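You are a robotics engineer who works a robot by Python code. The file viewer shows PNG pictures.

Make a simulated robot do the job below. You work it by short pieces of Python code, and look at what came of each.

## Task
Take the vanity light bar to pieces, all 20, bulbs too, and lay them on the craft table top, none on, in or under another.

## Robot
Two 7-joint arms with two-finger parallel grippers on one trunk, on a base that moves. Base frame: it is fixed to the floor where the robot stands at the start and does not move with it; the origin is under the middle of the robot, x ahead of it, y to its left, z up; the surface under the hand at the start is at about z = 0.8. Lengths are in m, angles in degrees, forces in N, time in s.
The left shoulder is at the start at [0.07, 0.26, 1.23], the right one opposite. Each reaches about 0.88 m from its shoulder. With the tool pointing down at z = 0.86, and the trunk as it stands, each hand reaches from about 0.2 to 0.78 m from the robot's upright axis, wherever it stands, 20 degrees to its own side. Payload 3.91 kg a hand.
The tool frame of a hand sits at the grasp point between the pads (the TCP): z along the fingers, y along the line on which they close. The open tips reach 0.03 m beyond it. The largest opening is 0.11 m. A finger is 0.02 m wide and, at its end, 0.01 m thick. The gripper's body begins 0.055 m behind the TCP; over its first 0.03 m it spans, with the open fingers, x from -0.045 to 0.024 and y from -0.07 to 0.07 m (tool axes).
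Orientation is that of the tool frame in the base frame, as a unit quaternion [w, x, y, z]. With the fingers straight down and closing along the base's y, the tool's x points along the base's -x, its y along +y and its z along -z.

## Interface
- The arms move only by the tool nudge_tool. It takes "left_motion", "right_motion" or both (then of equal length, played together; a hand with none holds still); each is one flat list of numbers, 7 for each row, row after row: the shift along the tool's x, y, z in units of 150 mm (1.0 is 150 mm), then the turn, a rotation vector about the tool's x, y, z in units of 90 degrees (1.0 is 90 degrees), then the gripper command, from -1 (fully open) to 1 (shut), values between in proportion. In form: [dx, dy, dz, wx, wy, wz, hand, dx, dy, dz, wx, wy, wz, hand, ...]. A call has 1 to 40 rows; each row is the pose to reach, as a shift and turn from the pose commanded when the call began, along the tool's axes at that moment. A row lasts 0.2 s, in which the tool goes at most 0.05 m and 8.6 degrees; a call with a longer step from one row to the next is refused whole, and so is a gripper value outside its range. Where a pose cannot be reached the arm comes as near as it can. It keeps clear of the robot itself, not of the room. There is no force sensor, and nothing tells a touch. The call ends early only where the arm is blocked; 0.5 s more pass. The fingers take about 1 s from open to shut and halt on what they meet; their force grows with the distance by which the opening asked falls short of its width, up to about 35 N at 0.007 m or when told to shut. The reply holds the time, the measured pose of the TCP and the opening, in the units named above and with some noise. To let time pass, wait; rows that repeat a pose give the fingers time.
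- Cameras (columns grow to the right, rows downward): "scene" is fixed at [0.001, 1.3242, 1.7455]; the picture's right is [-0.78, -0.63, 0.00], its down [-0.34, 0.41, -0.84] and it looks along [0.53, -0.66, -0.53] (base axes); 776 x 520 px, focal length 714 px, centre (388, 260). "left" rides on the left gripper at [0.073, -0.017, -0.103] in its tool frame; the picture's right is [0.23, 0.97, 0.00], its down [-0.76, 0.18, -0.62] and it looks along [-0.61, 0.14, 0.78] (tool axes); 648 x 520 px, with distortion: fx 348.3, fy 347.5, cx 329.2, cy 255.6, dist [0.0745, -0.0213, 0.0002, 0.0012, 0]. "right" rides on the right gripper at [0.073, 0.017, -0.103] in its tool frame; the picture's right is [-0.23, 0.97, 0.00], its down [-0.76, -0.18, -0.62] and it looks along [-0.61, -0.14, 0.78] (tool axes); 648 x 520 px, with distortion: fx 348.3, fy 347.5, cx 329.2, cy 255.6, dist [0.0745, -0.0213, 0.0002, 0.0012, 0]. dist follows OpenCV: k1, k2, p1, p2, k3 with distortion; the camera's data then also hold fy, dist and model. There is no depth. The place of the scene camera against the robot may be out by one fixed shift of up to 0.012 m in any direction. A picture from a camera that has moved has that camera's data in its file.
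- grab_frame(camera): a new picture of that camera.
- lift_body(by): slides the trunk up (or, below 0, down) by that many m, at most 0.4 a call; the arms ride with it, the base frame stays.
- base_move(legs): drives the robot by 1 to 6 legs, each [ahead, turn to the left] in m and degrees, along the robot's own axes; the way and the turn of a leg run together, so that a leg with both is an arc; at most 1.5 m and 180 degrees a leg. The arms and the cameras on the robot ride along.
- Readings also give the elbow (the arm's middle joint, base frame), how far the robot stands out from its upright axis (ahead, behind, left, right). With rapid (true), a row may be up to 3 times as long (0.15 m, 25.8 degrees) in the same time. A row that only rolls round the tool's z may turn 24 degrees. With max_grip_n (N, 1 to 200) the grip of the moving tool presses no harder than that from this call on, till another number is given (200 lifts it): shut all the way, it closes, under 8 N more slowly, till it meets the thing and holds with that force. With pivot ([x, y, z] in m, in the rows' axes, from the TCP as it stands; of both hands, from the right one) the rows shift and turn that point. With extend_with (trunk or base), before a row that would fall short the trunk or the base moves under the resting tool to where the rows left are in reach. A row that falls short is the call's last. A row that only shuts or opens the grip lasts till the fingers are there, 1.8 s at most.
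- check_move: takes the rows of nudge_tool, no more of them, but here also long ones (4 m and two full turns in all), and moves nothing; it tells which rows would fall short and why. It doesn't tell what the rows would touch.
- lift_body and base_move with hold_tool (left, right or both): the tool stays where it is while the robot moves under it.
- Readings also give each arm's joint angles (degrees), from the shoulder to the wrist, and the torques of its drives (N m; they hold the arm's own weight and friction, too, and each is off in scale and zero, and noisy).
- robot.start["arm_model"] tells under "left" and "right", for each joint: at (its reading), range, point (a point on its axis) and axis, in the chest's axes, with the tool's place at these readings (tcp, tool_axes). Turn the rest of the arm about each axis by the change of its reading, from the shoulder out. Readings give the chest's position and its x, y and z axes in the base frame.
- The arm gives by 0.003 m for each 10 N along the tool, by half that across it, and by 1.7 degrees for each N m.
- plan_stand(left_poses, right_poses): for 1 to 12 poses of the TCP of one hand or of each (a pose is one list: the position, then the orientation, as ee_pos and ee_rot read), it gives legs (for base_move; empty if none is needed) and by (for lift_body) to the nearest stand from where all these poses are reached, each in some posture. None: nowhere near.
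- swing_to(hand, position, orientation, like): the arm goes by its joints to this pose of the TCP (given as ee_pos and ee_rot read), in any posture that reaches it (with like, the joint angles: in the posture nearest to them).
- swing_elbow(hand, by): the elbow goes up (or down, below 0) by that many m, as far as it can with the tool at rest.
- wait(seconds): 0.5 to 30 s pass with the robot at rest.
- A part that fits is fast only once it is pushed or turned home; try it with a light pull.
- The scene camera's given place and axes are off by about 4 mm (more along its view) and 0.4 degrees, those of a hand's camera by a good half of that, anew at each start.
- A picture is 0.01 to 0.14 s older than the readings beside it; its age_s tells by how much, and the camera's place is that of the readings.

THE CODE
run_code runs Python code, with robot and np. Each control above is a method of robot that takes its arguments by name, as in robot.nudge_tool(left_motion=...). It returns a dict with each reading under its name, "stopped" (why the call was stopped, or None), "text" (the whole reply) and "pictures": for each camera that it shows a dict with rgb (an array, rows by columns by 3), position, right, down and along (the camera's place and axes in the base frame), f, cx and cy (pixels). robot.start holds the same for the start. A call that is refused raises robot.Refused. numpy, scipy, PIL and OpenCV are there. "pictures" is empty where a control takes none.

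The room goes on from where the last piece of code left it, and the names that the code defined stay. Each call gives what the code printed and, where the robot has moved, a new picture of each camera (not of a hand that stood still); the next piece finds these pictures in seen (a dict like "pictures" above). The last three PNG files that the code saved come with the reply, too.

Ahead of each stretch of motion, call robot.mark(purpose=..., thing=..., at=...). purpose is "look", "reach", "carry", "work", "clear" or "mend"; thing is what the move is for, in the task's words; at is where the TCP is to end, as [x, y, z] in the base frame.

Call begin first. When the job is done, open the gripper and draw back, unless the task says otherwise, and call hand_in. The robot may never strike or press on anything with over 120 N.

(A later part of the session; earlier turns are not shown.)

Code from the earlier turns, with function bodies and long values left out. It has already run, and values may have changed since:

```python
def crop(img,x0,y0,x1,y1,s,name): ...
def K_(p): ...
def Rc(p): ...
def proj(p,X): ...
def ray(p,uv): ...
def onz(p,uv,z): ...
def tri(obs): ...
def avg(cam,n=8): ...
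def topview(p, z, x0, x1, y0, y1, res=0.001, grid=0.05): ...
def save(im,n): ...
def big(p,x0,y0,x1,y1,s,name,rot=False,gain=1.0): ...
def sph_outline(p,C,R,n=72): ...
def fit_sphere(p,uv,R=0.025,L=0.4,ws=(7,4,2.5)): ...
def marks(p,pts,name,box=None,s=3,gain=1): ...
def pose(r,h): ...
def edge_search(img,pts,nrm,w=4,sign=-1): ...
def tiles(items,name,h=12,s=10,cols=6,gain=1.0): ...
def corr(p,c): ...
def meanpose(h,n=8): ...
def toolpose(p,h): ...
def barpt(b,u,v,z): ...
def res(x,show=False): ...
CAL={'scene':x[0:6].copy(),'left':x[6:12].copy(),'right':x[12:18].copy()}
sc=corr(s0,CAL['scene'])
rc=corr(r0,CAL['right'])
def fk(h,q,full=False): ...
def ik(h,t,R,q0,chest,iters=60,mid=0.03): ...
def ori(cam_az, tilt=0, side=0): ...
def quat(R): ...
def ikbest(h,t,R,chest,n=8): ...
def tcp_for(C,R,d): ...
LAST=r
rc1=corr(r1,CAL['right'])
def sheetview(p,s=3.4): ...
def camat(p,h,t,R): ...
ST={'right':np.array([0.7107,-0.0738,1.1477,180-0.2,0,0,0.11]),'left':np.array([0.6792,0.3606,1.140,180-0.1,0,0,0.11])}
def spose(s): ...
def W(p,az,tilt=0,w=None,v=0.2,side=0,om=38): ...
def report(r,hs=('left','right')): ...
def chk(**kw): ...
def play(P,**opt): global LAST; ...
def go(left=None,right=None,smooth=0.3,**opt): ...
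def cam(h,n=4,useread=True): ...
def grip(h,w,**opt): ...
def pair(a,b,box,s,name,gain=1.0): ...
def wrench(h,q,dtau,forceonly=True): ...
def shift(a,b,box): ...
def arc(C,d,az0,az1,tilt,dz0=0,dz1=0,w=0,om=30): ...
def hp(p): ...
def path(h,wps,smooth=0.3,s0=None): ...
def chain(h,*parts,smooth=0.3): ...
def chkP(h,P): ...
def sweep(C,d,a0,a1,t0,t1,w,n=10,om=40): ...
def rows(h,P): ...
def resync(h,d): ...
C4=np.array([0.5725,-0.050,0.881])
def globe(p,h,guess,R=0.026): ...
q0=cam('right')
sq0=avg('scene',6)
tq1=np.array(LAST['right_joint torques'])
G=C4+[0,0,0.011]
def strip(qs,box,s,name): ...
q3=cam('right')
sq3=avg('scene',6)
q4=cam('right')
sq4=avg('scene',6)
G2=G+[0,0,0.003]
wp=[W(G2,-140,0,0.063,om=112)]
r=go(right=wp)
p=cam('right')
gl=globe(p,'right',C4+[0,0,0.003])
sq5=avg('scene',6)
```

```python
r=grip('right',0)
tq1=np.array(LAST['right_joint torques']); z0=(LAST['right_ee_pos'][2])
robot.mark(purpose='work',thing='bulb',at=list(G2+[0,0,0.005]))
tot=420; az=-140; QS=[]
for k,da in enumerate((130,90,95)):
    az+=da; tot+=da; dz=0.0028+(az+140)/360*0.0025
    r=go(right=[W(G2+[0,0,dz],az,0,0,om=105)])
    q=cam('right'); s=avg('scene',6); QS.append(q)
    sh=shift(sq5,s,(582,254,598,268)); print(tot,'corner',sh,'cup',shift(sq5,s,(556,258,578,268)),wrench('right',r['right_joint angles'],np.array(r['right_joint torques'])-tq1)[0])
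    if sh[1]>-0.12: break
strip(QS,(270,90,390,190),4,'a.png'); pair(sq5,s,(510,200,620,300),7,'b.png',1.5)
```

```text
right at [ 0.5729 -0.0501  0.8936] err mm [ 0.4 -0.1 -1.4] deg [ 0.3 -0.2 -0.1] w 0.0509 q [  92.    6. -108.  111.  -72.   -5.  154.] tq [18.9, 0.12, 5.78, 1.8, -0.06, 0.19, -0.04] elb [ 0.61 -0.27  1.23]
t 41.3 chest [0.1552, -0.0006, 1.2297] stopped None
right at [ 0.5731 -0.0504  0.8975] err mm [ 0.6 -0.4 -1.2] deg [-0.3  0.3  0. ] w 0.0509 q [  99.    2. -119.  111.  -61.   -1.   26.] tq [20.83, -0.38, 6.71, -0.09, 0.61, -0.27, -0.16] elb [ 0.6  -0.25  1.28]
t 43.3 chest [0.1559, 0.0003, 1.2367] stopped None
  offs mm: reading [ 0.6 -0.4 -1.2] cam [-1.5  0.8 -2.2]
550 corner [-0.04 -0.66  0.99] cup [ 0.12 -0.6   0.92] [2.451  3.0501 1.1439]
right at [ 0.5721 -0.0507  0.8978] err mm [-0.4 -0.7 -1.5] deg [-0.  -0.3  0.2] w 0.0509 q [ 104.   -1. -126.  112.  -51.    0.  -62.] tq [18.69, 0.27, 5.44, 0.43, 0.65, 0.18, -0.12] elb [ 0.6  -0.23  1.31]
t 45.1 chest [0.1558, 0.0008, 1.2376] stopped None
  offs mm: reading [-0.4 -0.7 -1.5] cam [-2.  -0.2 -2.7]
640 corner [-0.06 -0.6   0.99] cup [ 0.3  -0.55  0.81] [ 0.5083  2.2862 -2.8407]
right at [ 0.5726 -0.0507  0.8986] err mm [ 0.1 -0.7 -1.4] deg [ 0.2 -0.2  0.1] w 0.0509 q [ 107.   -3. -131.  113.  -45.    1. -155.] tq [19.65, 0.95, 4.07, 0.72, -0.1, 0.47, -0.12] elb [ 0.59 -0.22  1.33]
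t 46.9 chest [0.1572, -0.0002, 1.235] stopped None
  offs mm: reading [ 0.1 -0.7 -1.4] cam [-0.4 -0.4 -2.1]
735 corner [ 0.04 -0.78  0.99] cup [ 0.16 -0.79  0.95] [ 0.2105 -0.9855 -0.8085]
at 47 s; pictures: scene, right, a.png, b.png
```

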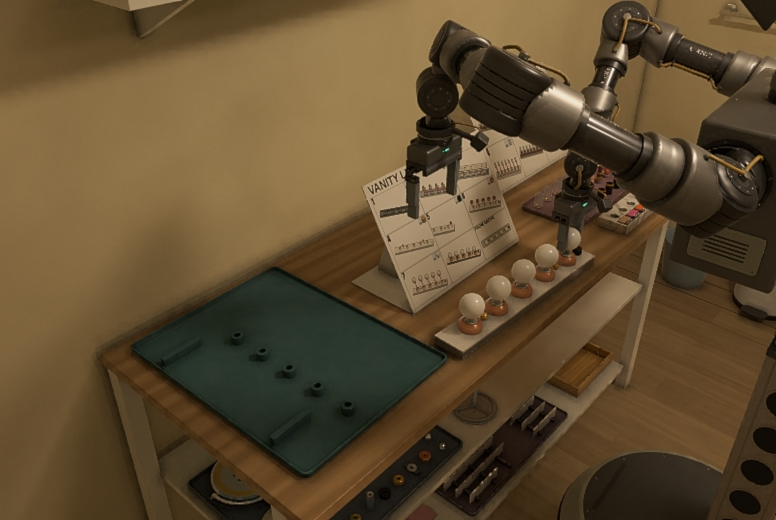

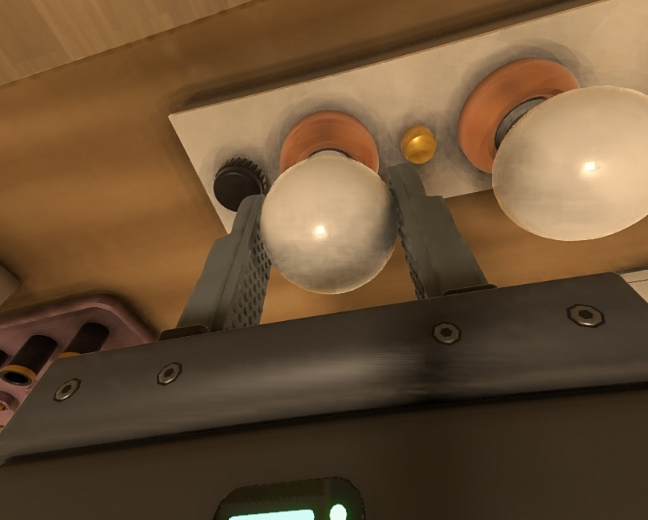

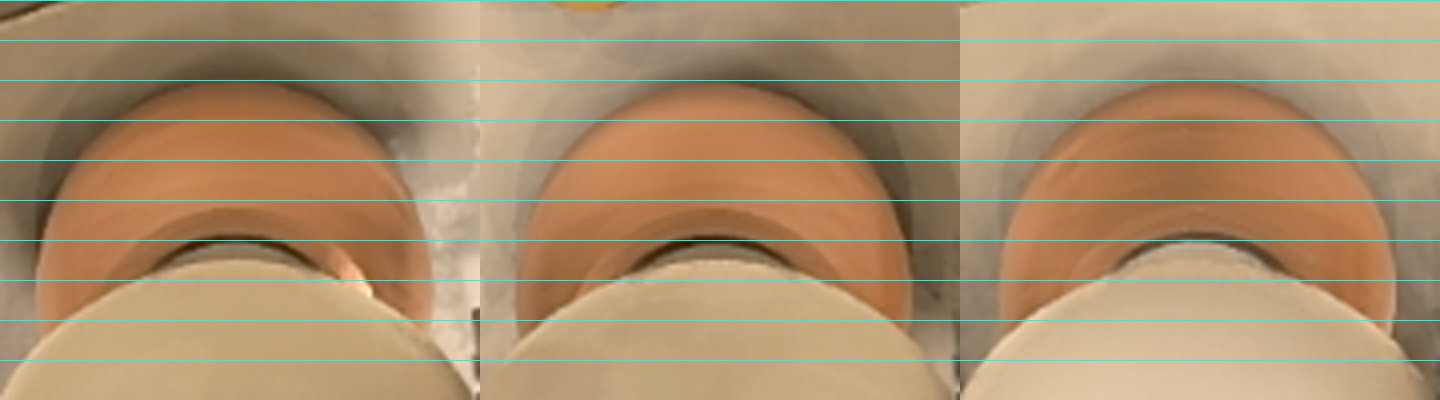

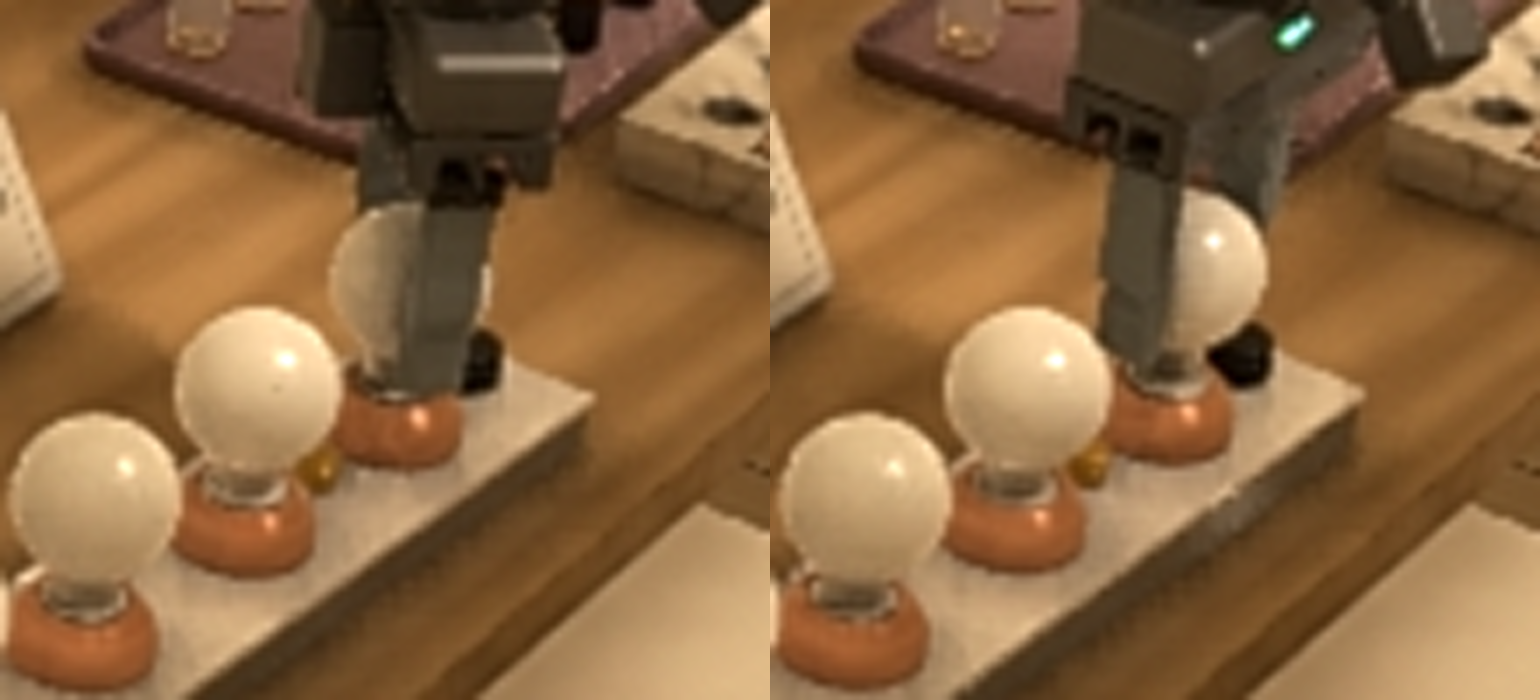

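```python
print(globe(QS[-1],'right',C4+[0,0,0.007]))
G3=G+[0.0003,0,0.0052]
robot.mark(purpose='work',thing='bulb',at=list(G3))
r=go(right=[W(G3,175,0,0,v=0.02)])
r=grip('right',0.063)
wp=[W(G3,-140,0,0.063,om=112)]
r=go(right=wp)
p=cam('right'); gl=globe(p,'right',C4+[0,0,0.005]); print(gl)
sq6=avg('scene',6)
for nm,b in[('bulb3',(532,241,558,268)),('cup4',(556,258,578,268)),('cornerR',(582,254,598,268))]: print(nm,shift(sq0,sq6,b))
strip([q0,p],(270,90,390,190),6,'a.png'); pair(sq0,sq6,(510,200,620,300),7,'b.png',1.5)
```

```text
(array([ 0.5726, -0.0503,  0.8893]), array([-0.0001,  0.    ,  0.0095]), np.int64(50), np.float64(0.10352166533398954))
right at [ 0.5725 -0.0499  0.8974] err mm [-0.3  0.1  0.2] deg [ 0.2 -0.1 -0.2] w 0.0509 q [ 107.   -3. -131.  112.  -45.    1. -155.] tq [19.24, 1.79, 4.62, -0.18, 0.11, 0.08, -0.14] elb [ 0.59 -0.22  1.33]
t 47.6 chest [0.1572, -0.0004, 1.235] stopped None
right at [ 0.5729 -0.0496  0.8979] err mm [0.1 0.4 0.7] deg [ 0.2 -0.1 -0.2] w 0.0627 q [ 107.   -3. -131.  112.  -45.    2. -156.] tq [19.27, 1.66, 4.4, 0.5, -0.12, 0.13, -0.05] elb [ 0.59 -0.22  1.33]
t 48.2 chest [0.1569, -0.0003, 1.2351] stopped None
right at [ 0.5725 -0.0491  0.8961] err mm [-0.3  0.9 -1.1] deg [ 0.2 -0.2 -0.1] w 0.0627 q [  91.    6. -108.  110.  -73.   -5.  153.] tq [19.05, 0.01, 6.13, 1.49, -0.07, 0.07, -0.13] elb [ 0.61 -0.27  1.24]
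t 51.9 chest [0.1543, 0.0008, 1.2387] stopped None
  offs mm: reading [-0.3  0.9 -1.1] cam [-0.3  1.3 -1. ]
(array([ 0.5727, -0.0501,  0.8858]), array([ 0.0005, -0.0007,  0.0107]), np.int64(56), np.float64(0.10776212076248316))
bulb3 [-0.05 -0.03  0.99]
cup4 [-0.    0.08  0.97]
cornerR [-0.05  0.17  1.  ]
at 52 s; pictures: scene, right, a.png, b.png
```

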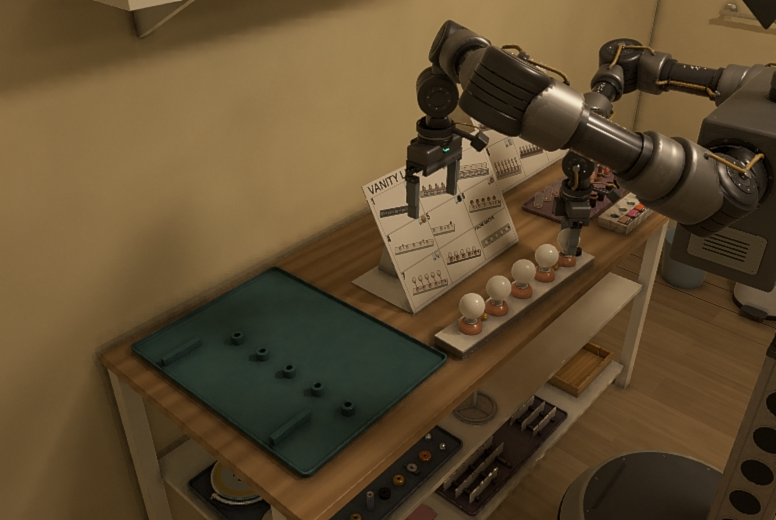

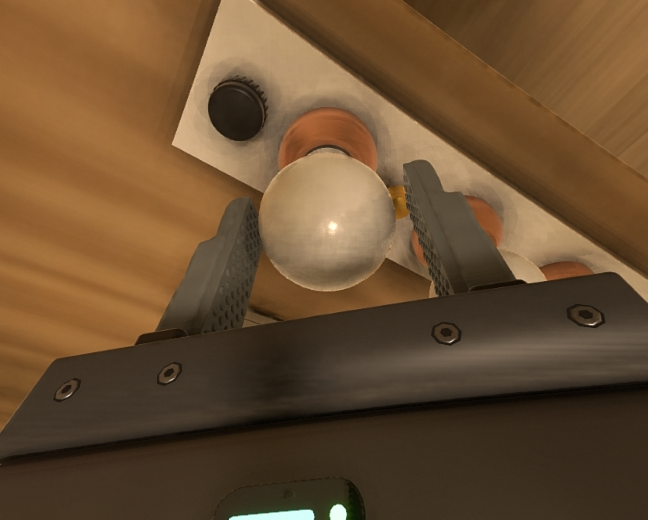

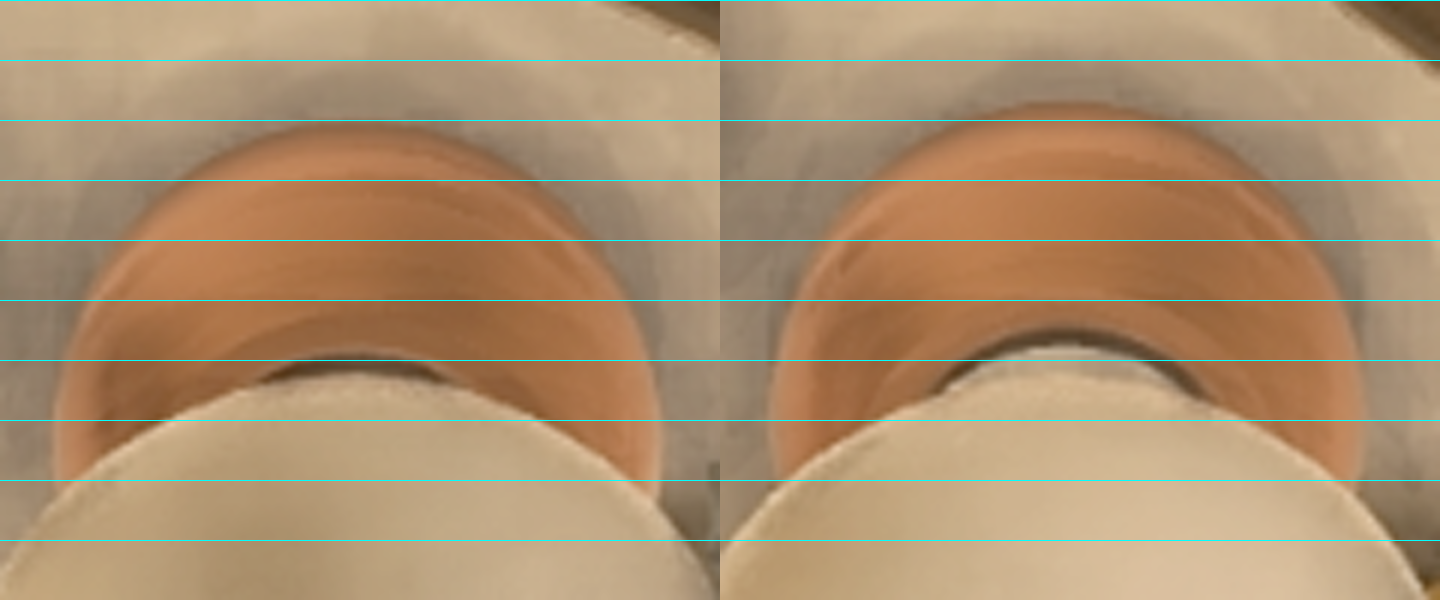

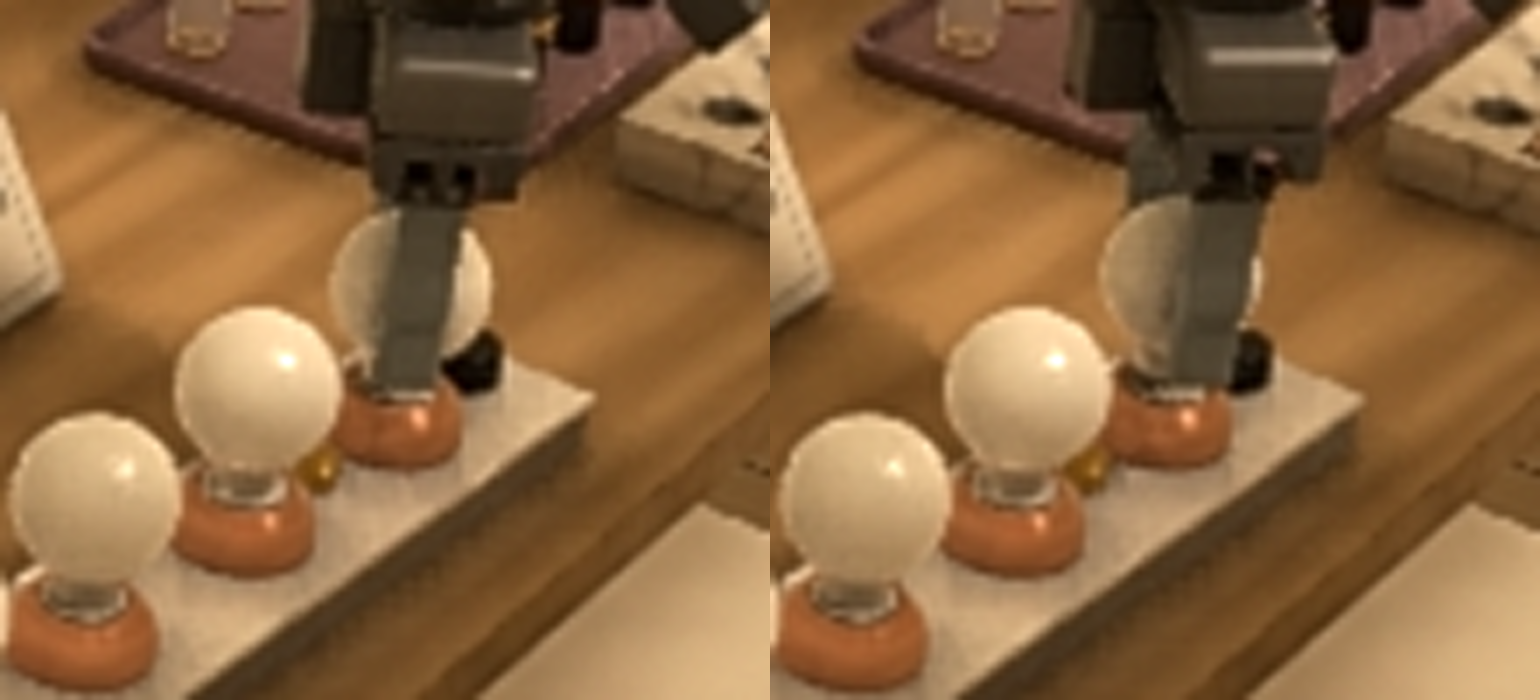

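```python
r=grip('right',0)
tq1=np.array(LAST['right_joint torques'])
robot.mark(purpose='work',thing='bulb',at=list(G3+[0,0,0.005]))
az=-140; QS=[]
for k,da in enumerate((105,105,105)):
    az+=da; tot+=da; dz=0.0026+(az+140)/360*0.0024
    r=go(right=[W(G3+[0,0,dz],az,0,0,om=105)])
    q=cam('right'); s=avg('scene',6); QS.append(q)
    sh=shift(sq6,s,(582,254,598,268)); print(tot,'corner',sh,'cup',shift(sq6,s,(556,258,578,268)),wrench('right',r['right_joint angles'],np.array(r['right_joint torques'])-tq1)[0])
    if sh[1]>-0.15: break
strip(QS,(270,90,390,190),4,'a.png'); pair(sq6,s,(510,200,620,300),7,'b.png',1.5)
```

```text
right at [ 0.5729 -0.0493  0.8958] err mm [ 0.1  0.7 -1.4] deg [ 0.1 -0.1  0.1] w 0.051 q [  91.    6. -108.  110.  -73.   -5.  153.] tq [19.1, -0.81, 6.35, 1.23, -0.12, 0.13, -0.07] elb [ 0.61 -0.27  1.24]
t 53.1 chest [0.1543, 0.0004, 1.2387] stopped None
right at [ 0.5739 -0.0504  0.8989] err mm [ 1.1 -0.4 -1.6] deg [ 0.   0.  -0.3] w 0.0508 q [  97.    4. -117.  111.  -63.   -2.   50.] tq [21.22, 0.06, 5.97, 0.74, -0.12, -0.12, -0.11] elb [ 0.6  -0.26  1.27]
t 54.9 chest [0.1564, -0.0003, 1.2418] stopped None
  offs mm: reading [ 1.1 -0.4 -1.6] cam [ 0.2 -1.6 -2.3]
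840 corner [-0.03 -0.94  0.99] cup [ 0.15 -0.94  0.96] [ 1.5406 -0.1121  1.4882]
right at [ 0.5732 -0.0493  0.8992] err mm [ 0.4  0.7 -2. ] deg [-0.1 -0.1 -0.1] w 0.0508 q [ 103.    0. -125.  112.  -53.    0.  -52.] tq [20.74, 1.16, 5.81, 0.53, 0.14, -0.06, -0.09] elb [ 0.6  -0.23  1.31]
t 56.6 chest [0.1563, 0.0005, 1.2402] stopped None
  offs mm: reading [ 0.4  0.7 -2. ] cam [ 1.1  0.4 -1.1]
945 corner [-0.16 -0.46  0.99] cup [ 0.07 -0.45  0.85] [1.3463 0.4377 0.9466]
right at [ 0.5735 -0.0501  0.901 ] err mm [ 0.7 -0.1 -0.9] deg [-0.2  0.   0.2] w 0.0508 q [ 108.   -3. -132.  112.  -45.    2. -155.] tq [18.98, 1.23, 4.95, 0.24, 0.22, 0.33, -0.05] elb [ 0.59 -0.21  1.33]
t 58.4 chest [0.1564, 0.0006, 1.2406] stopped None
  offs mm: reading [ 0.7 -0.1 -0.9] cam [-0.   0.  -1.7]
1050 corner [-0.11 -0.56  0.99] cup [ 0.06 -0.63  0.94] [ 0.1669  0.1351 -1.8461]
at 58 s; pictures: scene, right, a.png, b.png
```

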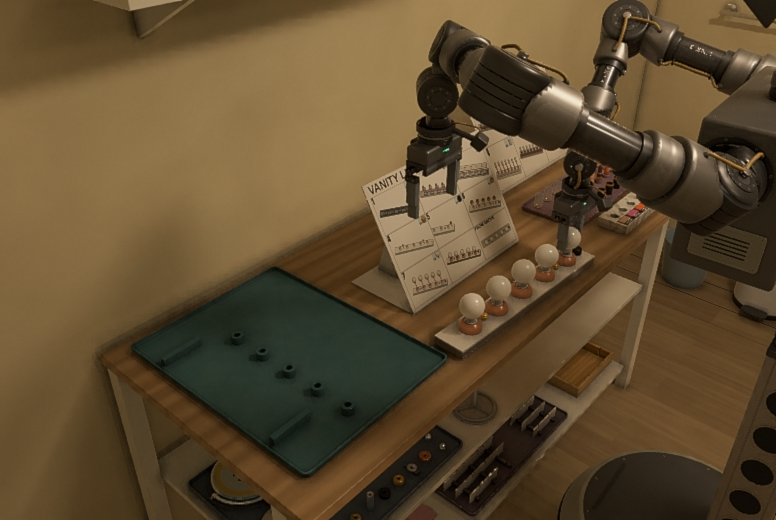

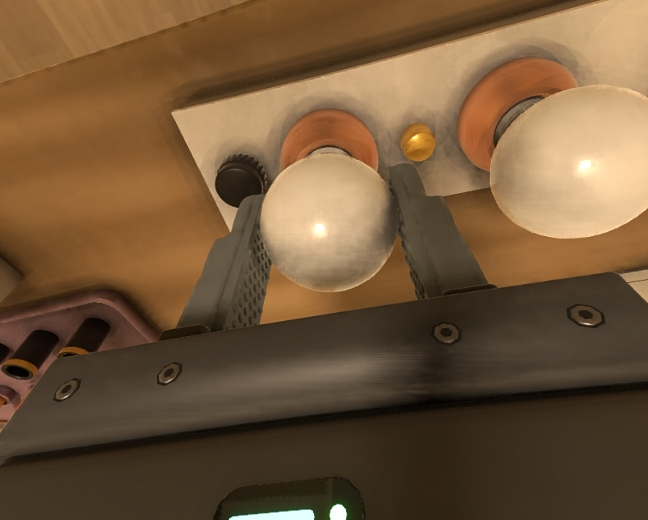

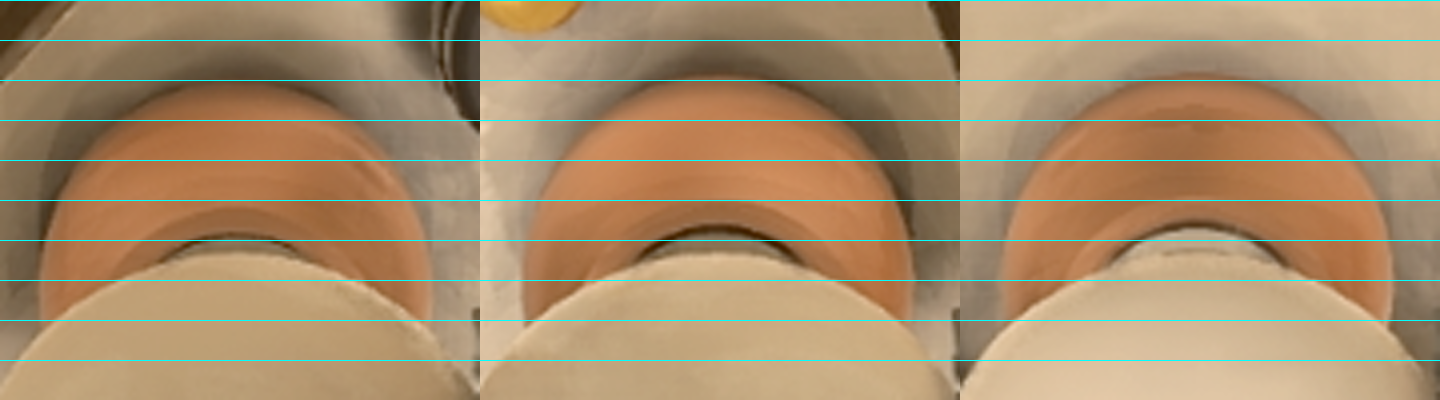

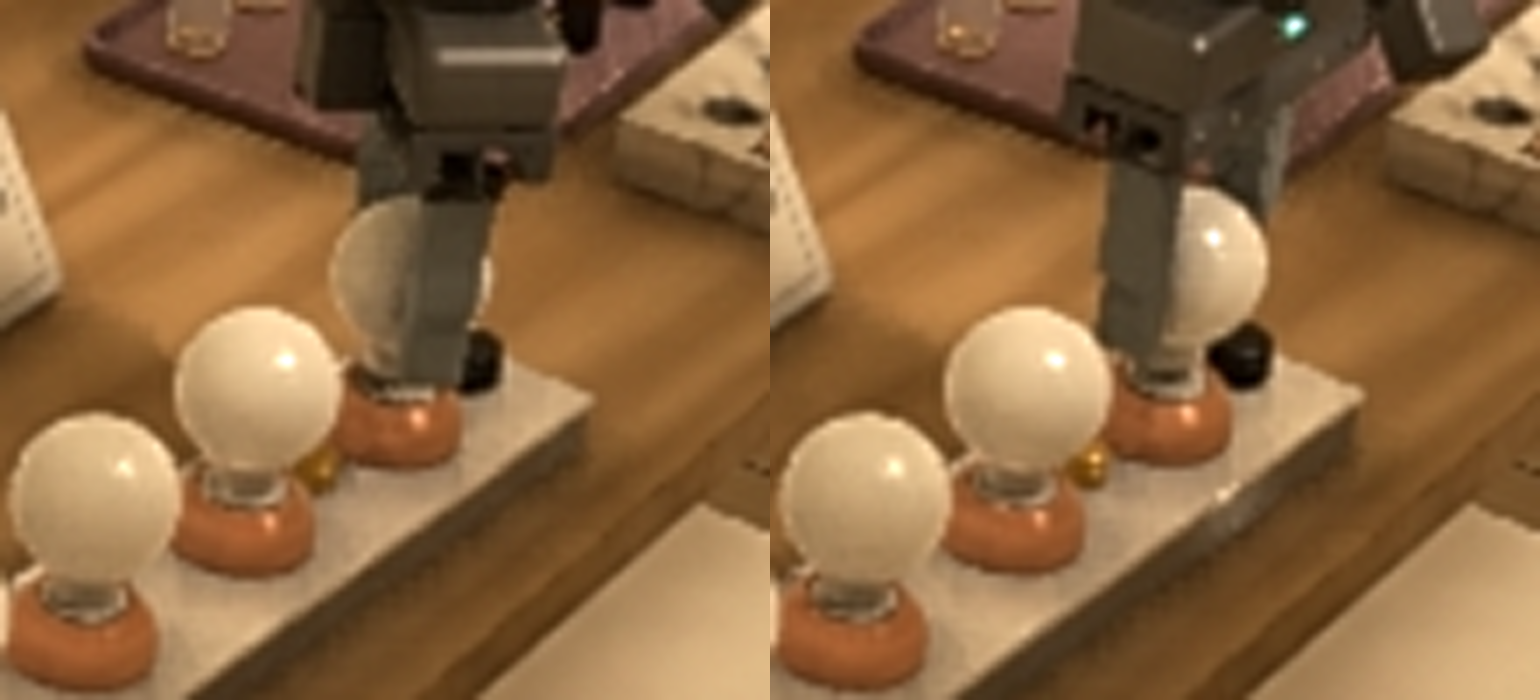

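```python
G4=G+[0.0003,0,0.0076]
robot.mark(purpose='work',thing='bulb',at=list(G4))
r=go(right=[W(G4,175,0,0,v=0.02)])
r=grip('right',0.063)
r=go(right=[W(G4,-140,0,0.063,om=112)])
p=cam('right'); gl=globe(p,'right',C4+[0,0,0.007]); print(gl)
sq7=avg('scene',6)
for nm,b in[('bulb3',(532,241,558,268)),('cup4',(556,258,578,268)),('cornerR',(582,254,598,268))]: print(nm,shift(sq0,sq7,b))
r=grip('right',0)
tq1=np.array(LAST['right_joint torques'])
az=-140; QS=[]
for k,da in enumerate((70,80,80,85)):
    az+=da; tot+=da; dz=0.003+(az+140)/360*0.0025
    r=go(right=[W(G4+[0,0,dz],az,0,0,om=105)])
    q=cam('right'); s=avg('scene',6); QS.append(q)
    sh=shift(sq7,s,(582,254,598,268)); print(tot,'corner',sh,'cup',shift(sq7,s,(556,258,578,268)),wrench('right',r['right_joint angles'],np.array(r['right_joint torques'])-tq1)[0])
    if sh[1]>-0.15: break
strip([p]+QS,(270,90,390,190),3,'a.png'); pair(sq7,s,(510,200,620,300),7,'b.png',1.5)
```

```text
right at [ 0.5729 -0.0495  0.8992] err mm [ 0.1  0.5 -0.4] deg [-0.2  0.1 -0. ] w 0.0508 q [ 107.   -3. -132.  112.  -44.    2. -156.] tq [19.82, 1.04, 4.68, 0.02, -0.06, 0.04, -0.04] elb [ 0.59 -0.21  1.33]
t 59.2 chest [0.1562, 0.0006, 1.2406] stopped None
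right at [ 0.5729 -0.0493  0.8991] err mm [ 0.1  0.7 -0.5] deg [ 0.1 -0.2 -0. ] w 0.0626 q [ 107.   -3. -132.  112.  -44.    1. -155.] tq [18.76, 1.72, 4.15, 0.48, -0.01, 0.02, -0.1] elb [ 0.59 -0.21  1.33]
t 60.0 chest [0.1562, 0.0008, 1.2406] stopped None
right at [ 0.5734 -0.0495  0.8987] err mm [ 0.6  0.5 -0.9] deg [ 0.1 -0.2 -0. ] w 0.0626 q [  91.    6. -109.  109.  -72.   -6.  153.] tq [18.95, -1.15, 6.22, 1.22, -0.13, 0.18, -0.09] elb [ 0.6  -0.27  1.24]
t 63.8 chest [0.1557, 0.0002, 1.246] stopped None
  offs mm: reading [ 0.6  0.5 -0.9] cam [ 0.3  0.5 -1.1]
(array([ 0.5729, -0.0498,  0.8889]), array([0.0003, 0.0001, 0.0101]), np.int64(61), np.float64(0.11878965674654299))
bulb3 [-0.06 -0.04  0.99]
cup4 [-0.15  0.06  0.97]
cornerR [-0.17  0.17  0.99]
right at [ 0.5727 -0.048   0.8989] err mm [-0.1  2.  -0.7] deg [ 0.1 -0.2 -0.2] w 0.0507 q [  91.    6. -109.  109.  -72.   -6.  153.] tq [19.31, -0.82, 5.96, 1.11, -0.03, 0.12, -0.13] elb [ 0.61 -0.27  1.24]
t 65.0 chest [0.1557, 0.0003, 1.246] stopped None
right at [ 0.5721 -0.0511  0.9024] err mm [-0.7 -1.1 -0.7] deg [0.1 0.2 0.2] w 0.0507 q [  95.    4. -114.  110.  -66.   -3.   84.] tq [18.96, -0.13, 5.68, 0.8, -0.16, 0.02, -0.04] elb [ 0.61 -0.26  1.27]
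t 66.5 chest [0.1552, 0.0007, 1.2453] stopped None
  offs mm: reading [-0.7 -1.1 -0.7] cam [-1.  -1.3 -1.7]
1120 corner [ 0.08 -0.07  1.  ] cup [ 0.03 -0.11  0.98] [ 0.7367 -0.3971 -1.0662]
at 67 s; pictures: scene, right, a.png, b.png
```

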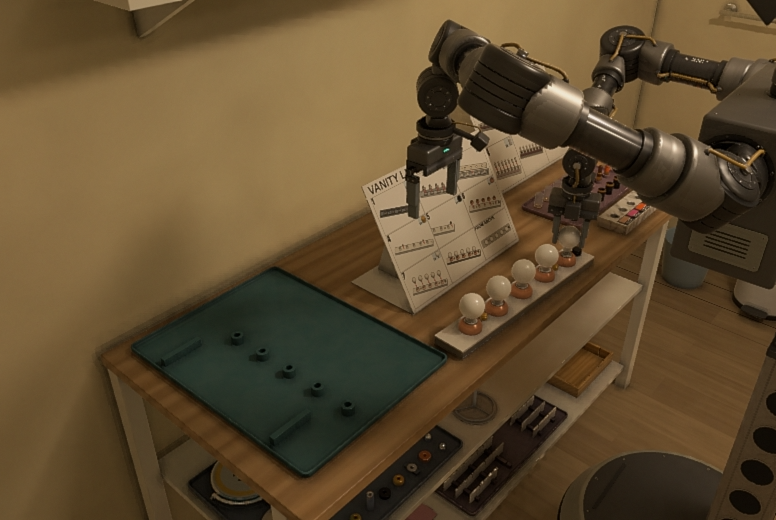

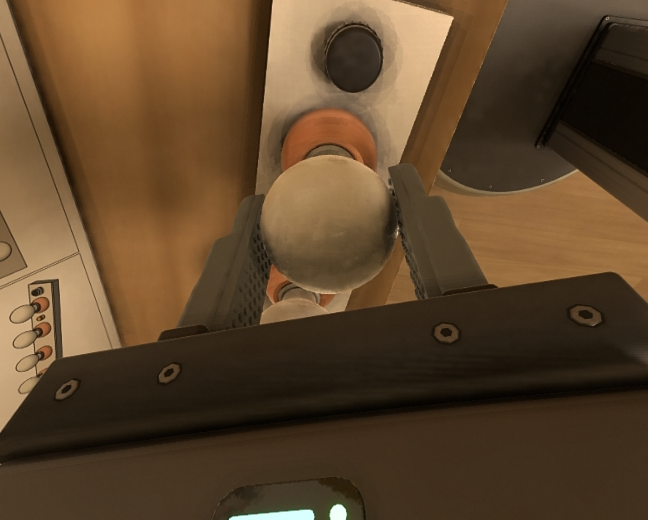

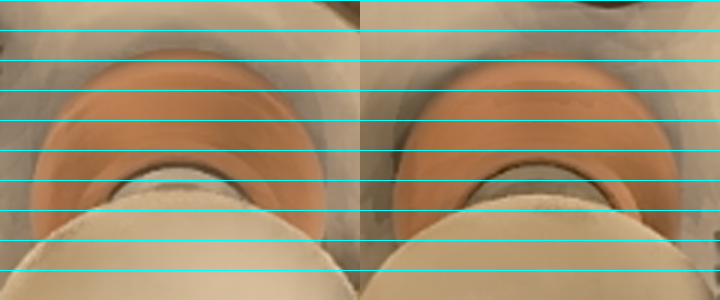

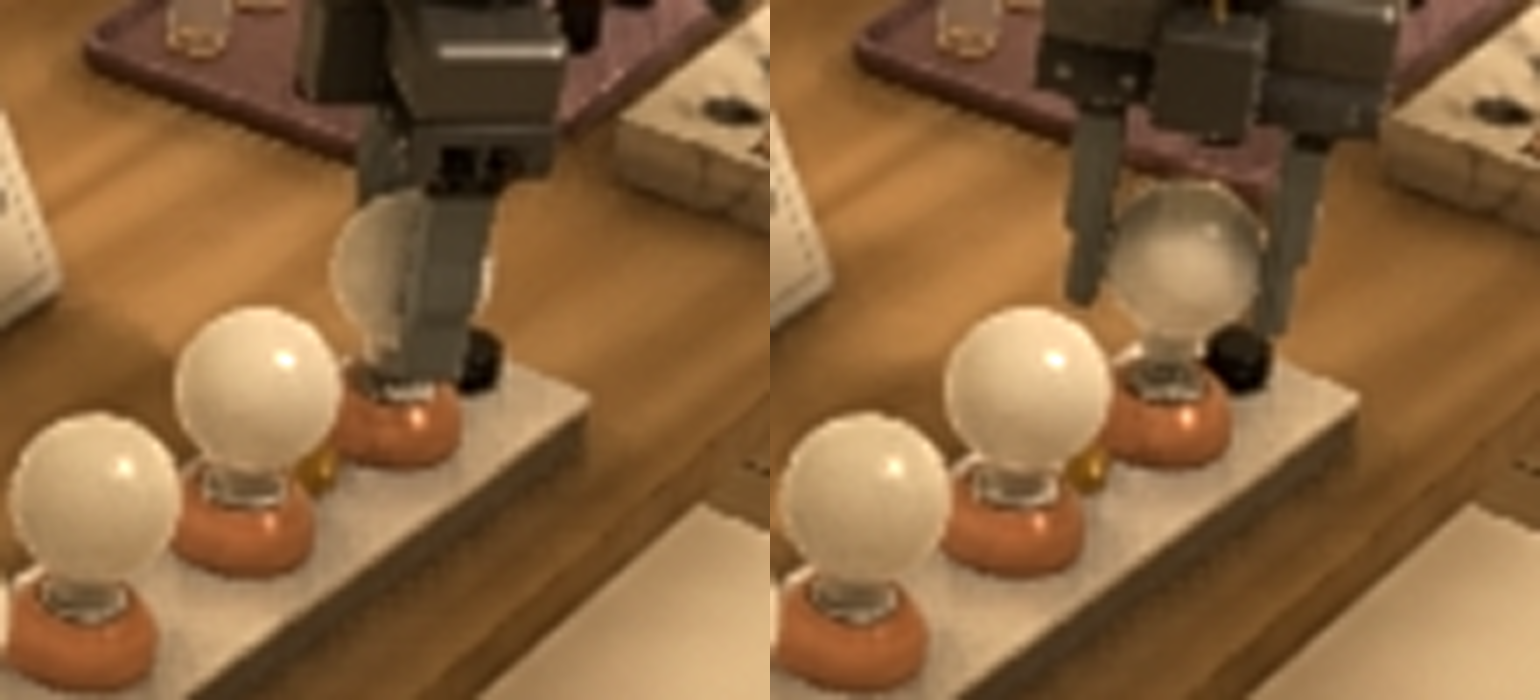

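```python
robot.mark(purpose='carry',thing='bulb',at=[0.82,-0.19,0.835])
s=ST['right'].copy()
r=go(right=[W(s[:3]+[0,0,0.007],-70,0,0,v=0.02)])
s_=avg('scene',6); sh=shift(sq7,s_,(582,254,598,268)); print('corner',sh)
if sh[1]>-0.3:
    r=go(right=[W(s[:3]+[0,0,0.045],-70,0,0,v=0.06)])
sq8=avg('scene',12); p=cam('right'); gl=globe(p,'right',ST['right'][:3]-[0,0,0.01]); print(gl)
scc=corr(sq8,CAL['scene'])
marks(scc,[gl[0]-[0,0,d] for d in(0,0.04,0.05,0.06)],'a.png',(540,200,610,275),14,1.6)
big(sq8,540,200,610,275,14,'b.png',gain=1.6)
```

```text
right at [ 0.5727 -0.0501  0.9098] err mm [-0.1 -0.1 -0.3] deg [ 0.  0. -0.] w 0.0507 q [  96.    4. -113.  111.  -66.   -2.   84.] tq [19.97, -0.51, 6.07, 0.72, -0.15, 0.16, -0.04] elb [ 0.6  -0.26  1.27]
t 67.6 chest [0.1553, 0.0007, 1.2452] stopped None
corner [ 0.06 -0.06  1.  ]
right at [ 0.5746 -0.0488  0.9481] err mm [1.8 1.2 0. ] deg [ 0.  0. -0.] w 0.0507 q [ 100.    5. -110.  113.  -68.    2.   86.] tq [19.39, 0.63, 5.88, 0.27, -0.06, 0.15, -0.13] elb [ 0.6  -0.27  1.3 ]
t 68.9 chest [0.1553, 0.0008, 1.2452] stopped None
  offs mm: reading [1.8 1.2 0. ] cam [ 0.4  1.1 -1.7]
(array([ 0.5735, -0.0491,  0.9377]), array([-0.0002, -0.    ,  0.0098]), np.int64(32), np.float64(0.15114035261568493))
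at 69 s; pictures: scene, right, a.png, b.png
```

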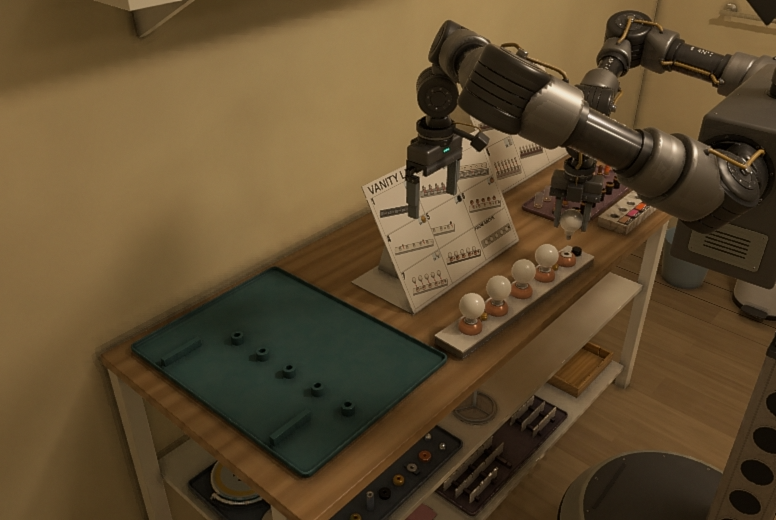

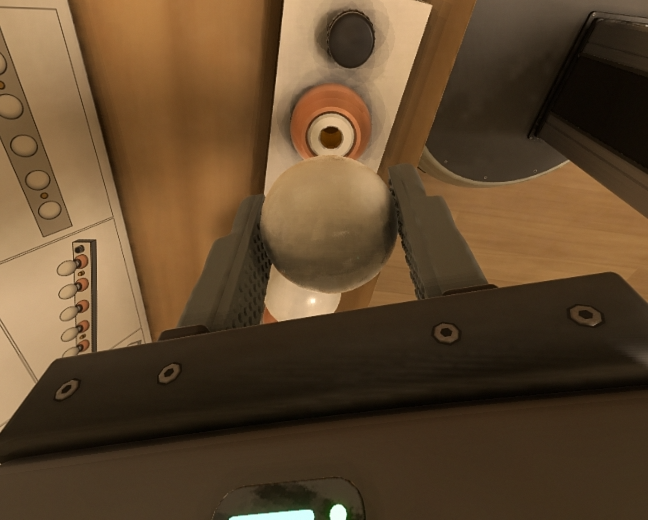

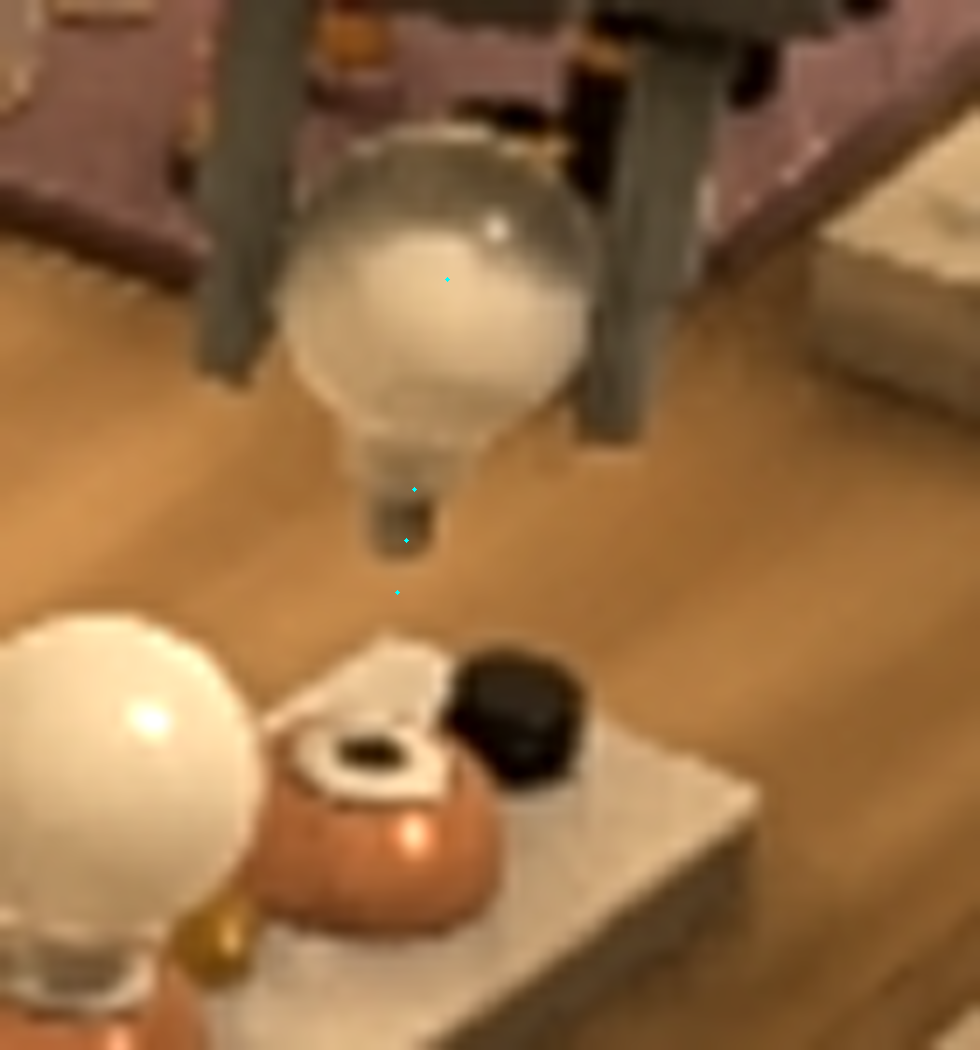

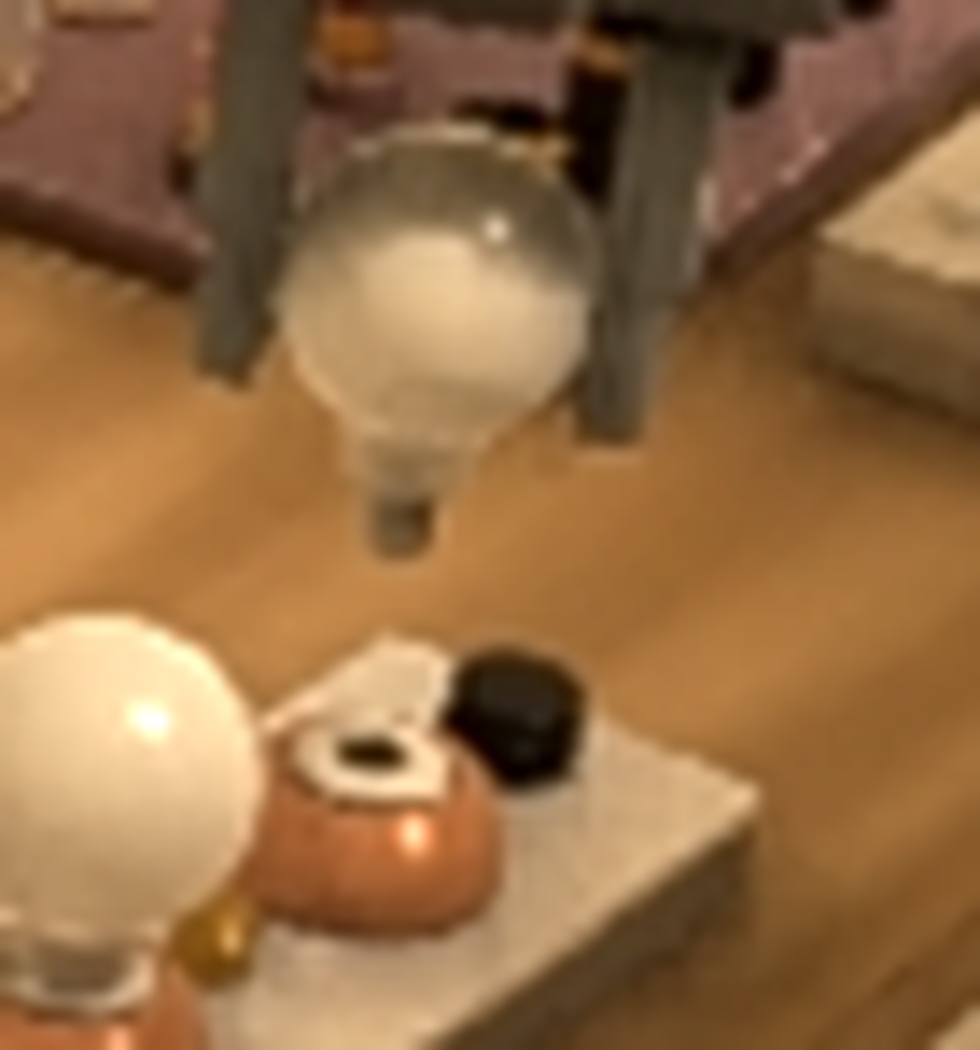

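```python
def WG(C,az,tilt,d=0.01,w=0,**k): return W(tcp_for(C,ori(az,tilt),d),az,tilt,w,**k)
ch=np.array(LAST['chest position'])
for C,az,tl in[([.83,-.19,.827],5,62),([.83,-.19,.827],5,50),([.76,-.175,.827],10,62),([.69,-.19,.827],5,62),([.62,-.19,.827],20,62),([.55,-.19,.827],30,62)]:
    R=ori(az,tl); q,e,pts=ik('right',tcp_for(C,R,0.01),R,[70,20,-105,100,-10,-60,-60],ch,120); print(C,az,tl,np.round(q),round(e,4),'elb',np.round(pts[3],2),'j5',np.round(pts[4],3),'j6',np.round(pts[5],3))
wp=[WG([0.62,-0.17,0.95],-40,22),WG([0.76,-0.188,0.915],0,52),WG([0.825,-0.188,0.875],5,58)]
chkP('right',path('right',wp))
chkP('right',path('right',wp+[WG([0.825,-0.188,0.827],5,60)]))
# heights of the lipstick things from two hand views
print('pink top',tri([(rc1,(141,124)),(sc,(557.5,195))]))
print('tube top',tri([(rc1,(120,66)),(rc,(193.5,196)),(sc,(575.5,208.5))]))
marks(sc,[[0.72,-0.29,z] for z in(.81,.83,.85,.87)]+[[0.666,-0.287,z] for z in(.81,.83,.85)]+[[0.607,-0.30,z] for z in(.801,.82,.83)],'a.png',(520,170,640,245),10,1.6)
```

```text
[0.83, -0.19, 0.827] 5 62 [ 56.  33. -99.  87.  18. -50. -99.] 0.0 elb [ 0.5  -0.44  1.05] j5 [ 0.611 -0.268  0.936] j6 [ 0.654 -0.205  0.921]
[0.83, -0.19, 0.827] 5 50 [ 59.  33. -89.  88. -15. -50. -82.] 0.0 elb [ 0.51 -0.44  1.07] j5 [ 0.65  -0.265  0.994] j6 [ 0.677 -0.203  0.956]
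[0.76, -0.175, 0.827] 10 62 [  52.   36. -102.  100.   31.  -53. -113.] 0.0 elb [ 0.47 -0.46  1.04] j5 [ 0.544 -0.271  0.922] j6 [ 0.586 -0.206  0.921]
[0.69, -0.19, 0.827] 5 62 [  35.   37.  -92.  110.   57.  -55. -145.] 0.0 elb [ 0.41 -0.46  0.98] j5 [ 0.454 -0.248  0.896] j6 [ 0.514 -0.205  0.921]
[0.62, -0.19, 0.827] 20 62 [  18.   46.  -76.  120.   37.  -42. -147.] 0.0 elb [ 0.32 -0.51  0.98] j5 [ 0.396 -0.301  0.91 ] j6 [ 0.454 -0.25   0.921]
[0.55, -0.19, 0.827] 30 62 [  21.   54.  -92.  127.   43.  -33. -150.] 0.0 elb [ 0.31 -0.55  1.01] j5 [ 0.343 -0.334  0.919] j6 [ 0.397 -0.278  0.921]
15 rows: every row is in reach
17 rows: every row is in reach
pink top (array([ 0.7191, -0.281 ,  0.8605]), [array([0.9, 0.7]), array([0.4, 0. ])])
tube top (array([ 0.6656, -0.2837,  0.8361]), [array([-1.2, -1. ]), array([0.3, 0.6]), array([-0.2,  0.2])])
at 69 s; pictures: scene, a.png
```

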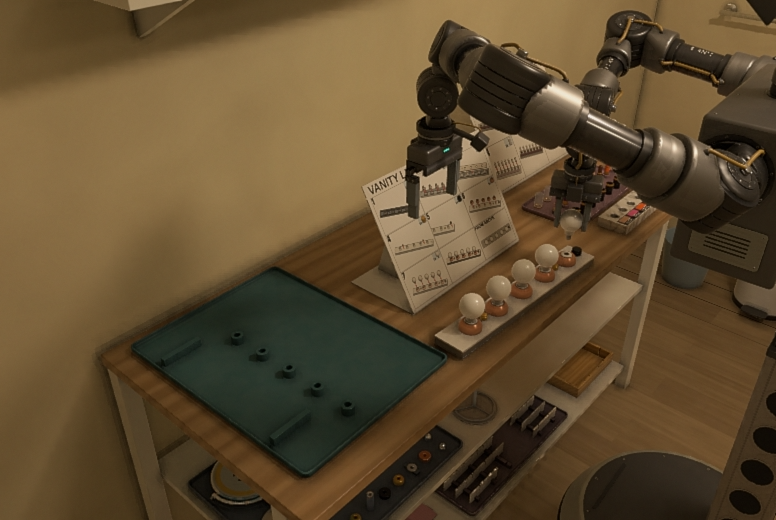

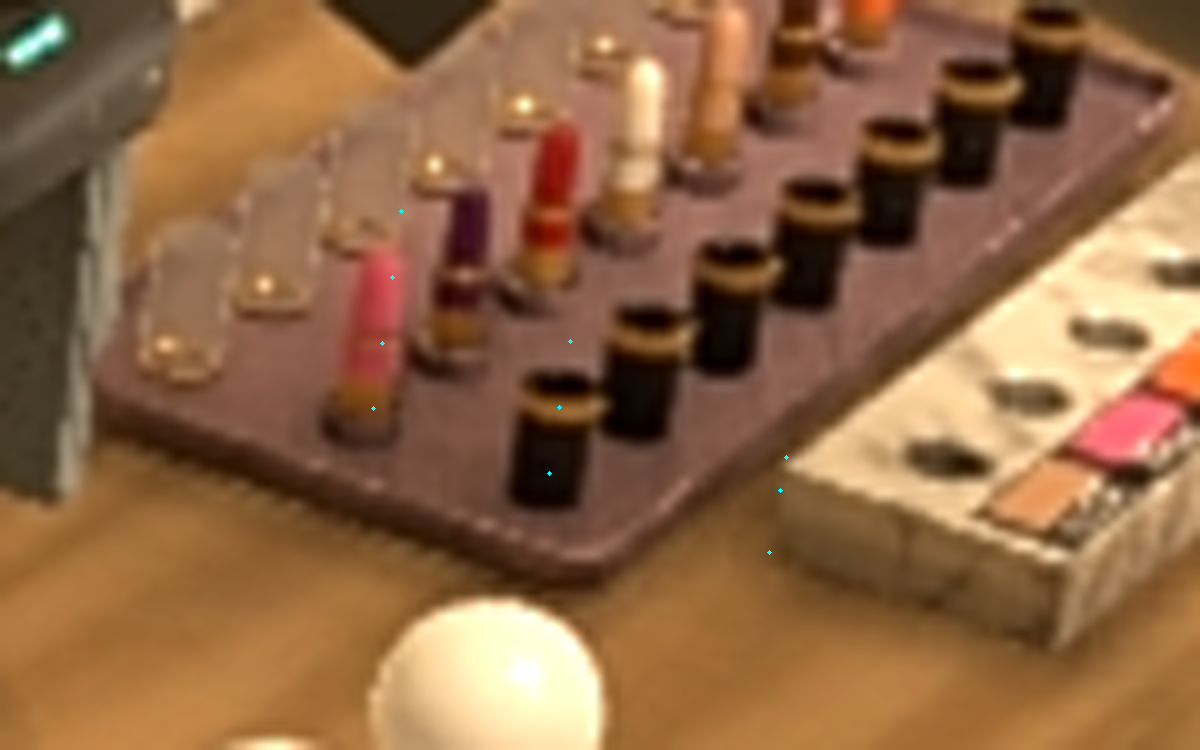

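```python
PB=[np.array(v) for v in([0.93,-0.198,0.8262],[0.855,-0.172,0.8262],[0.78,-0.196,0.8262],[0.705,-0.172,0.8262],[0.63,-0.198,0.8262])]
wp=[WG([0.62,-0.165,0.95],-42,22),WG([0.77,-0.19,0.925],-6,52),WG(PB[0]+[-0.02,0,0.06],-2,61),WG(PB[0]+[0,0,0.02],-2,62,v=0.12)]
assert chkP('right',path('right',wp))
robot.mark(purpose='carry',thing='bulb',at=list(tcp_for(PB[0],ori(-2,62),0.01)))
r=go(right=wp)
p=cam('right'); print(globe(p,'right',PB[0]+[0,0,0.02]))
print(fk('right',r['right_joint angles'],True)[2][3:6]+r['chest position'])
```

```text
18 rows: every row is in reach
right at [ 0.921  -0.199   0.8502] err mm [-0.2 -1.3 -0.7] deg [-0.  -0.3  0.3] w 0.0507 q [  77.   17. -126.   65.   -4.  -44.  -52.] tq [24.31, -0.12, 4.69, -0.38, 1.48, -0.38, -0.14] elb [ 0.58 -0.35  1.15]
t 72.9 chest [0.1554, -0.0002, 1.2461] stopped None
  offs mm: reading [-0.2 -1.3 -0.7] cam [ 0.  -0.1 -0.3]
(array([ 0.9296, -0.1984,  0.8456]), array([-0.0005,  0.    ,  0.0098]), np.int64(68), np.float64(0.15046509067180291))
[[ 0.5803 -0.3491  1.1455]
 [ 0.7176 -0.2341  0.9948]
 [ 0.753  -0.1927  0.9396]]
at 73 s; pictures: scene, right
```

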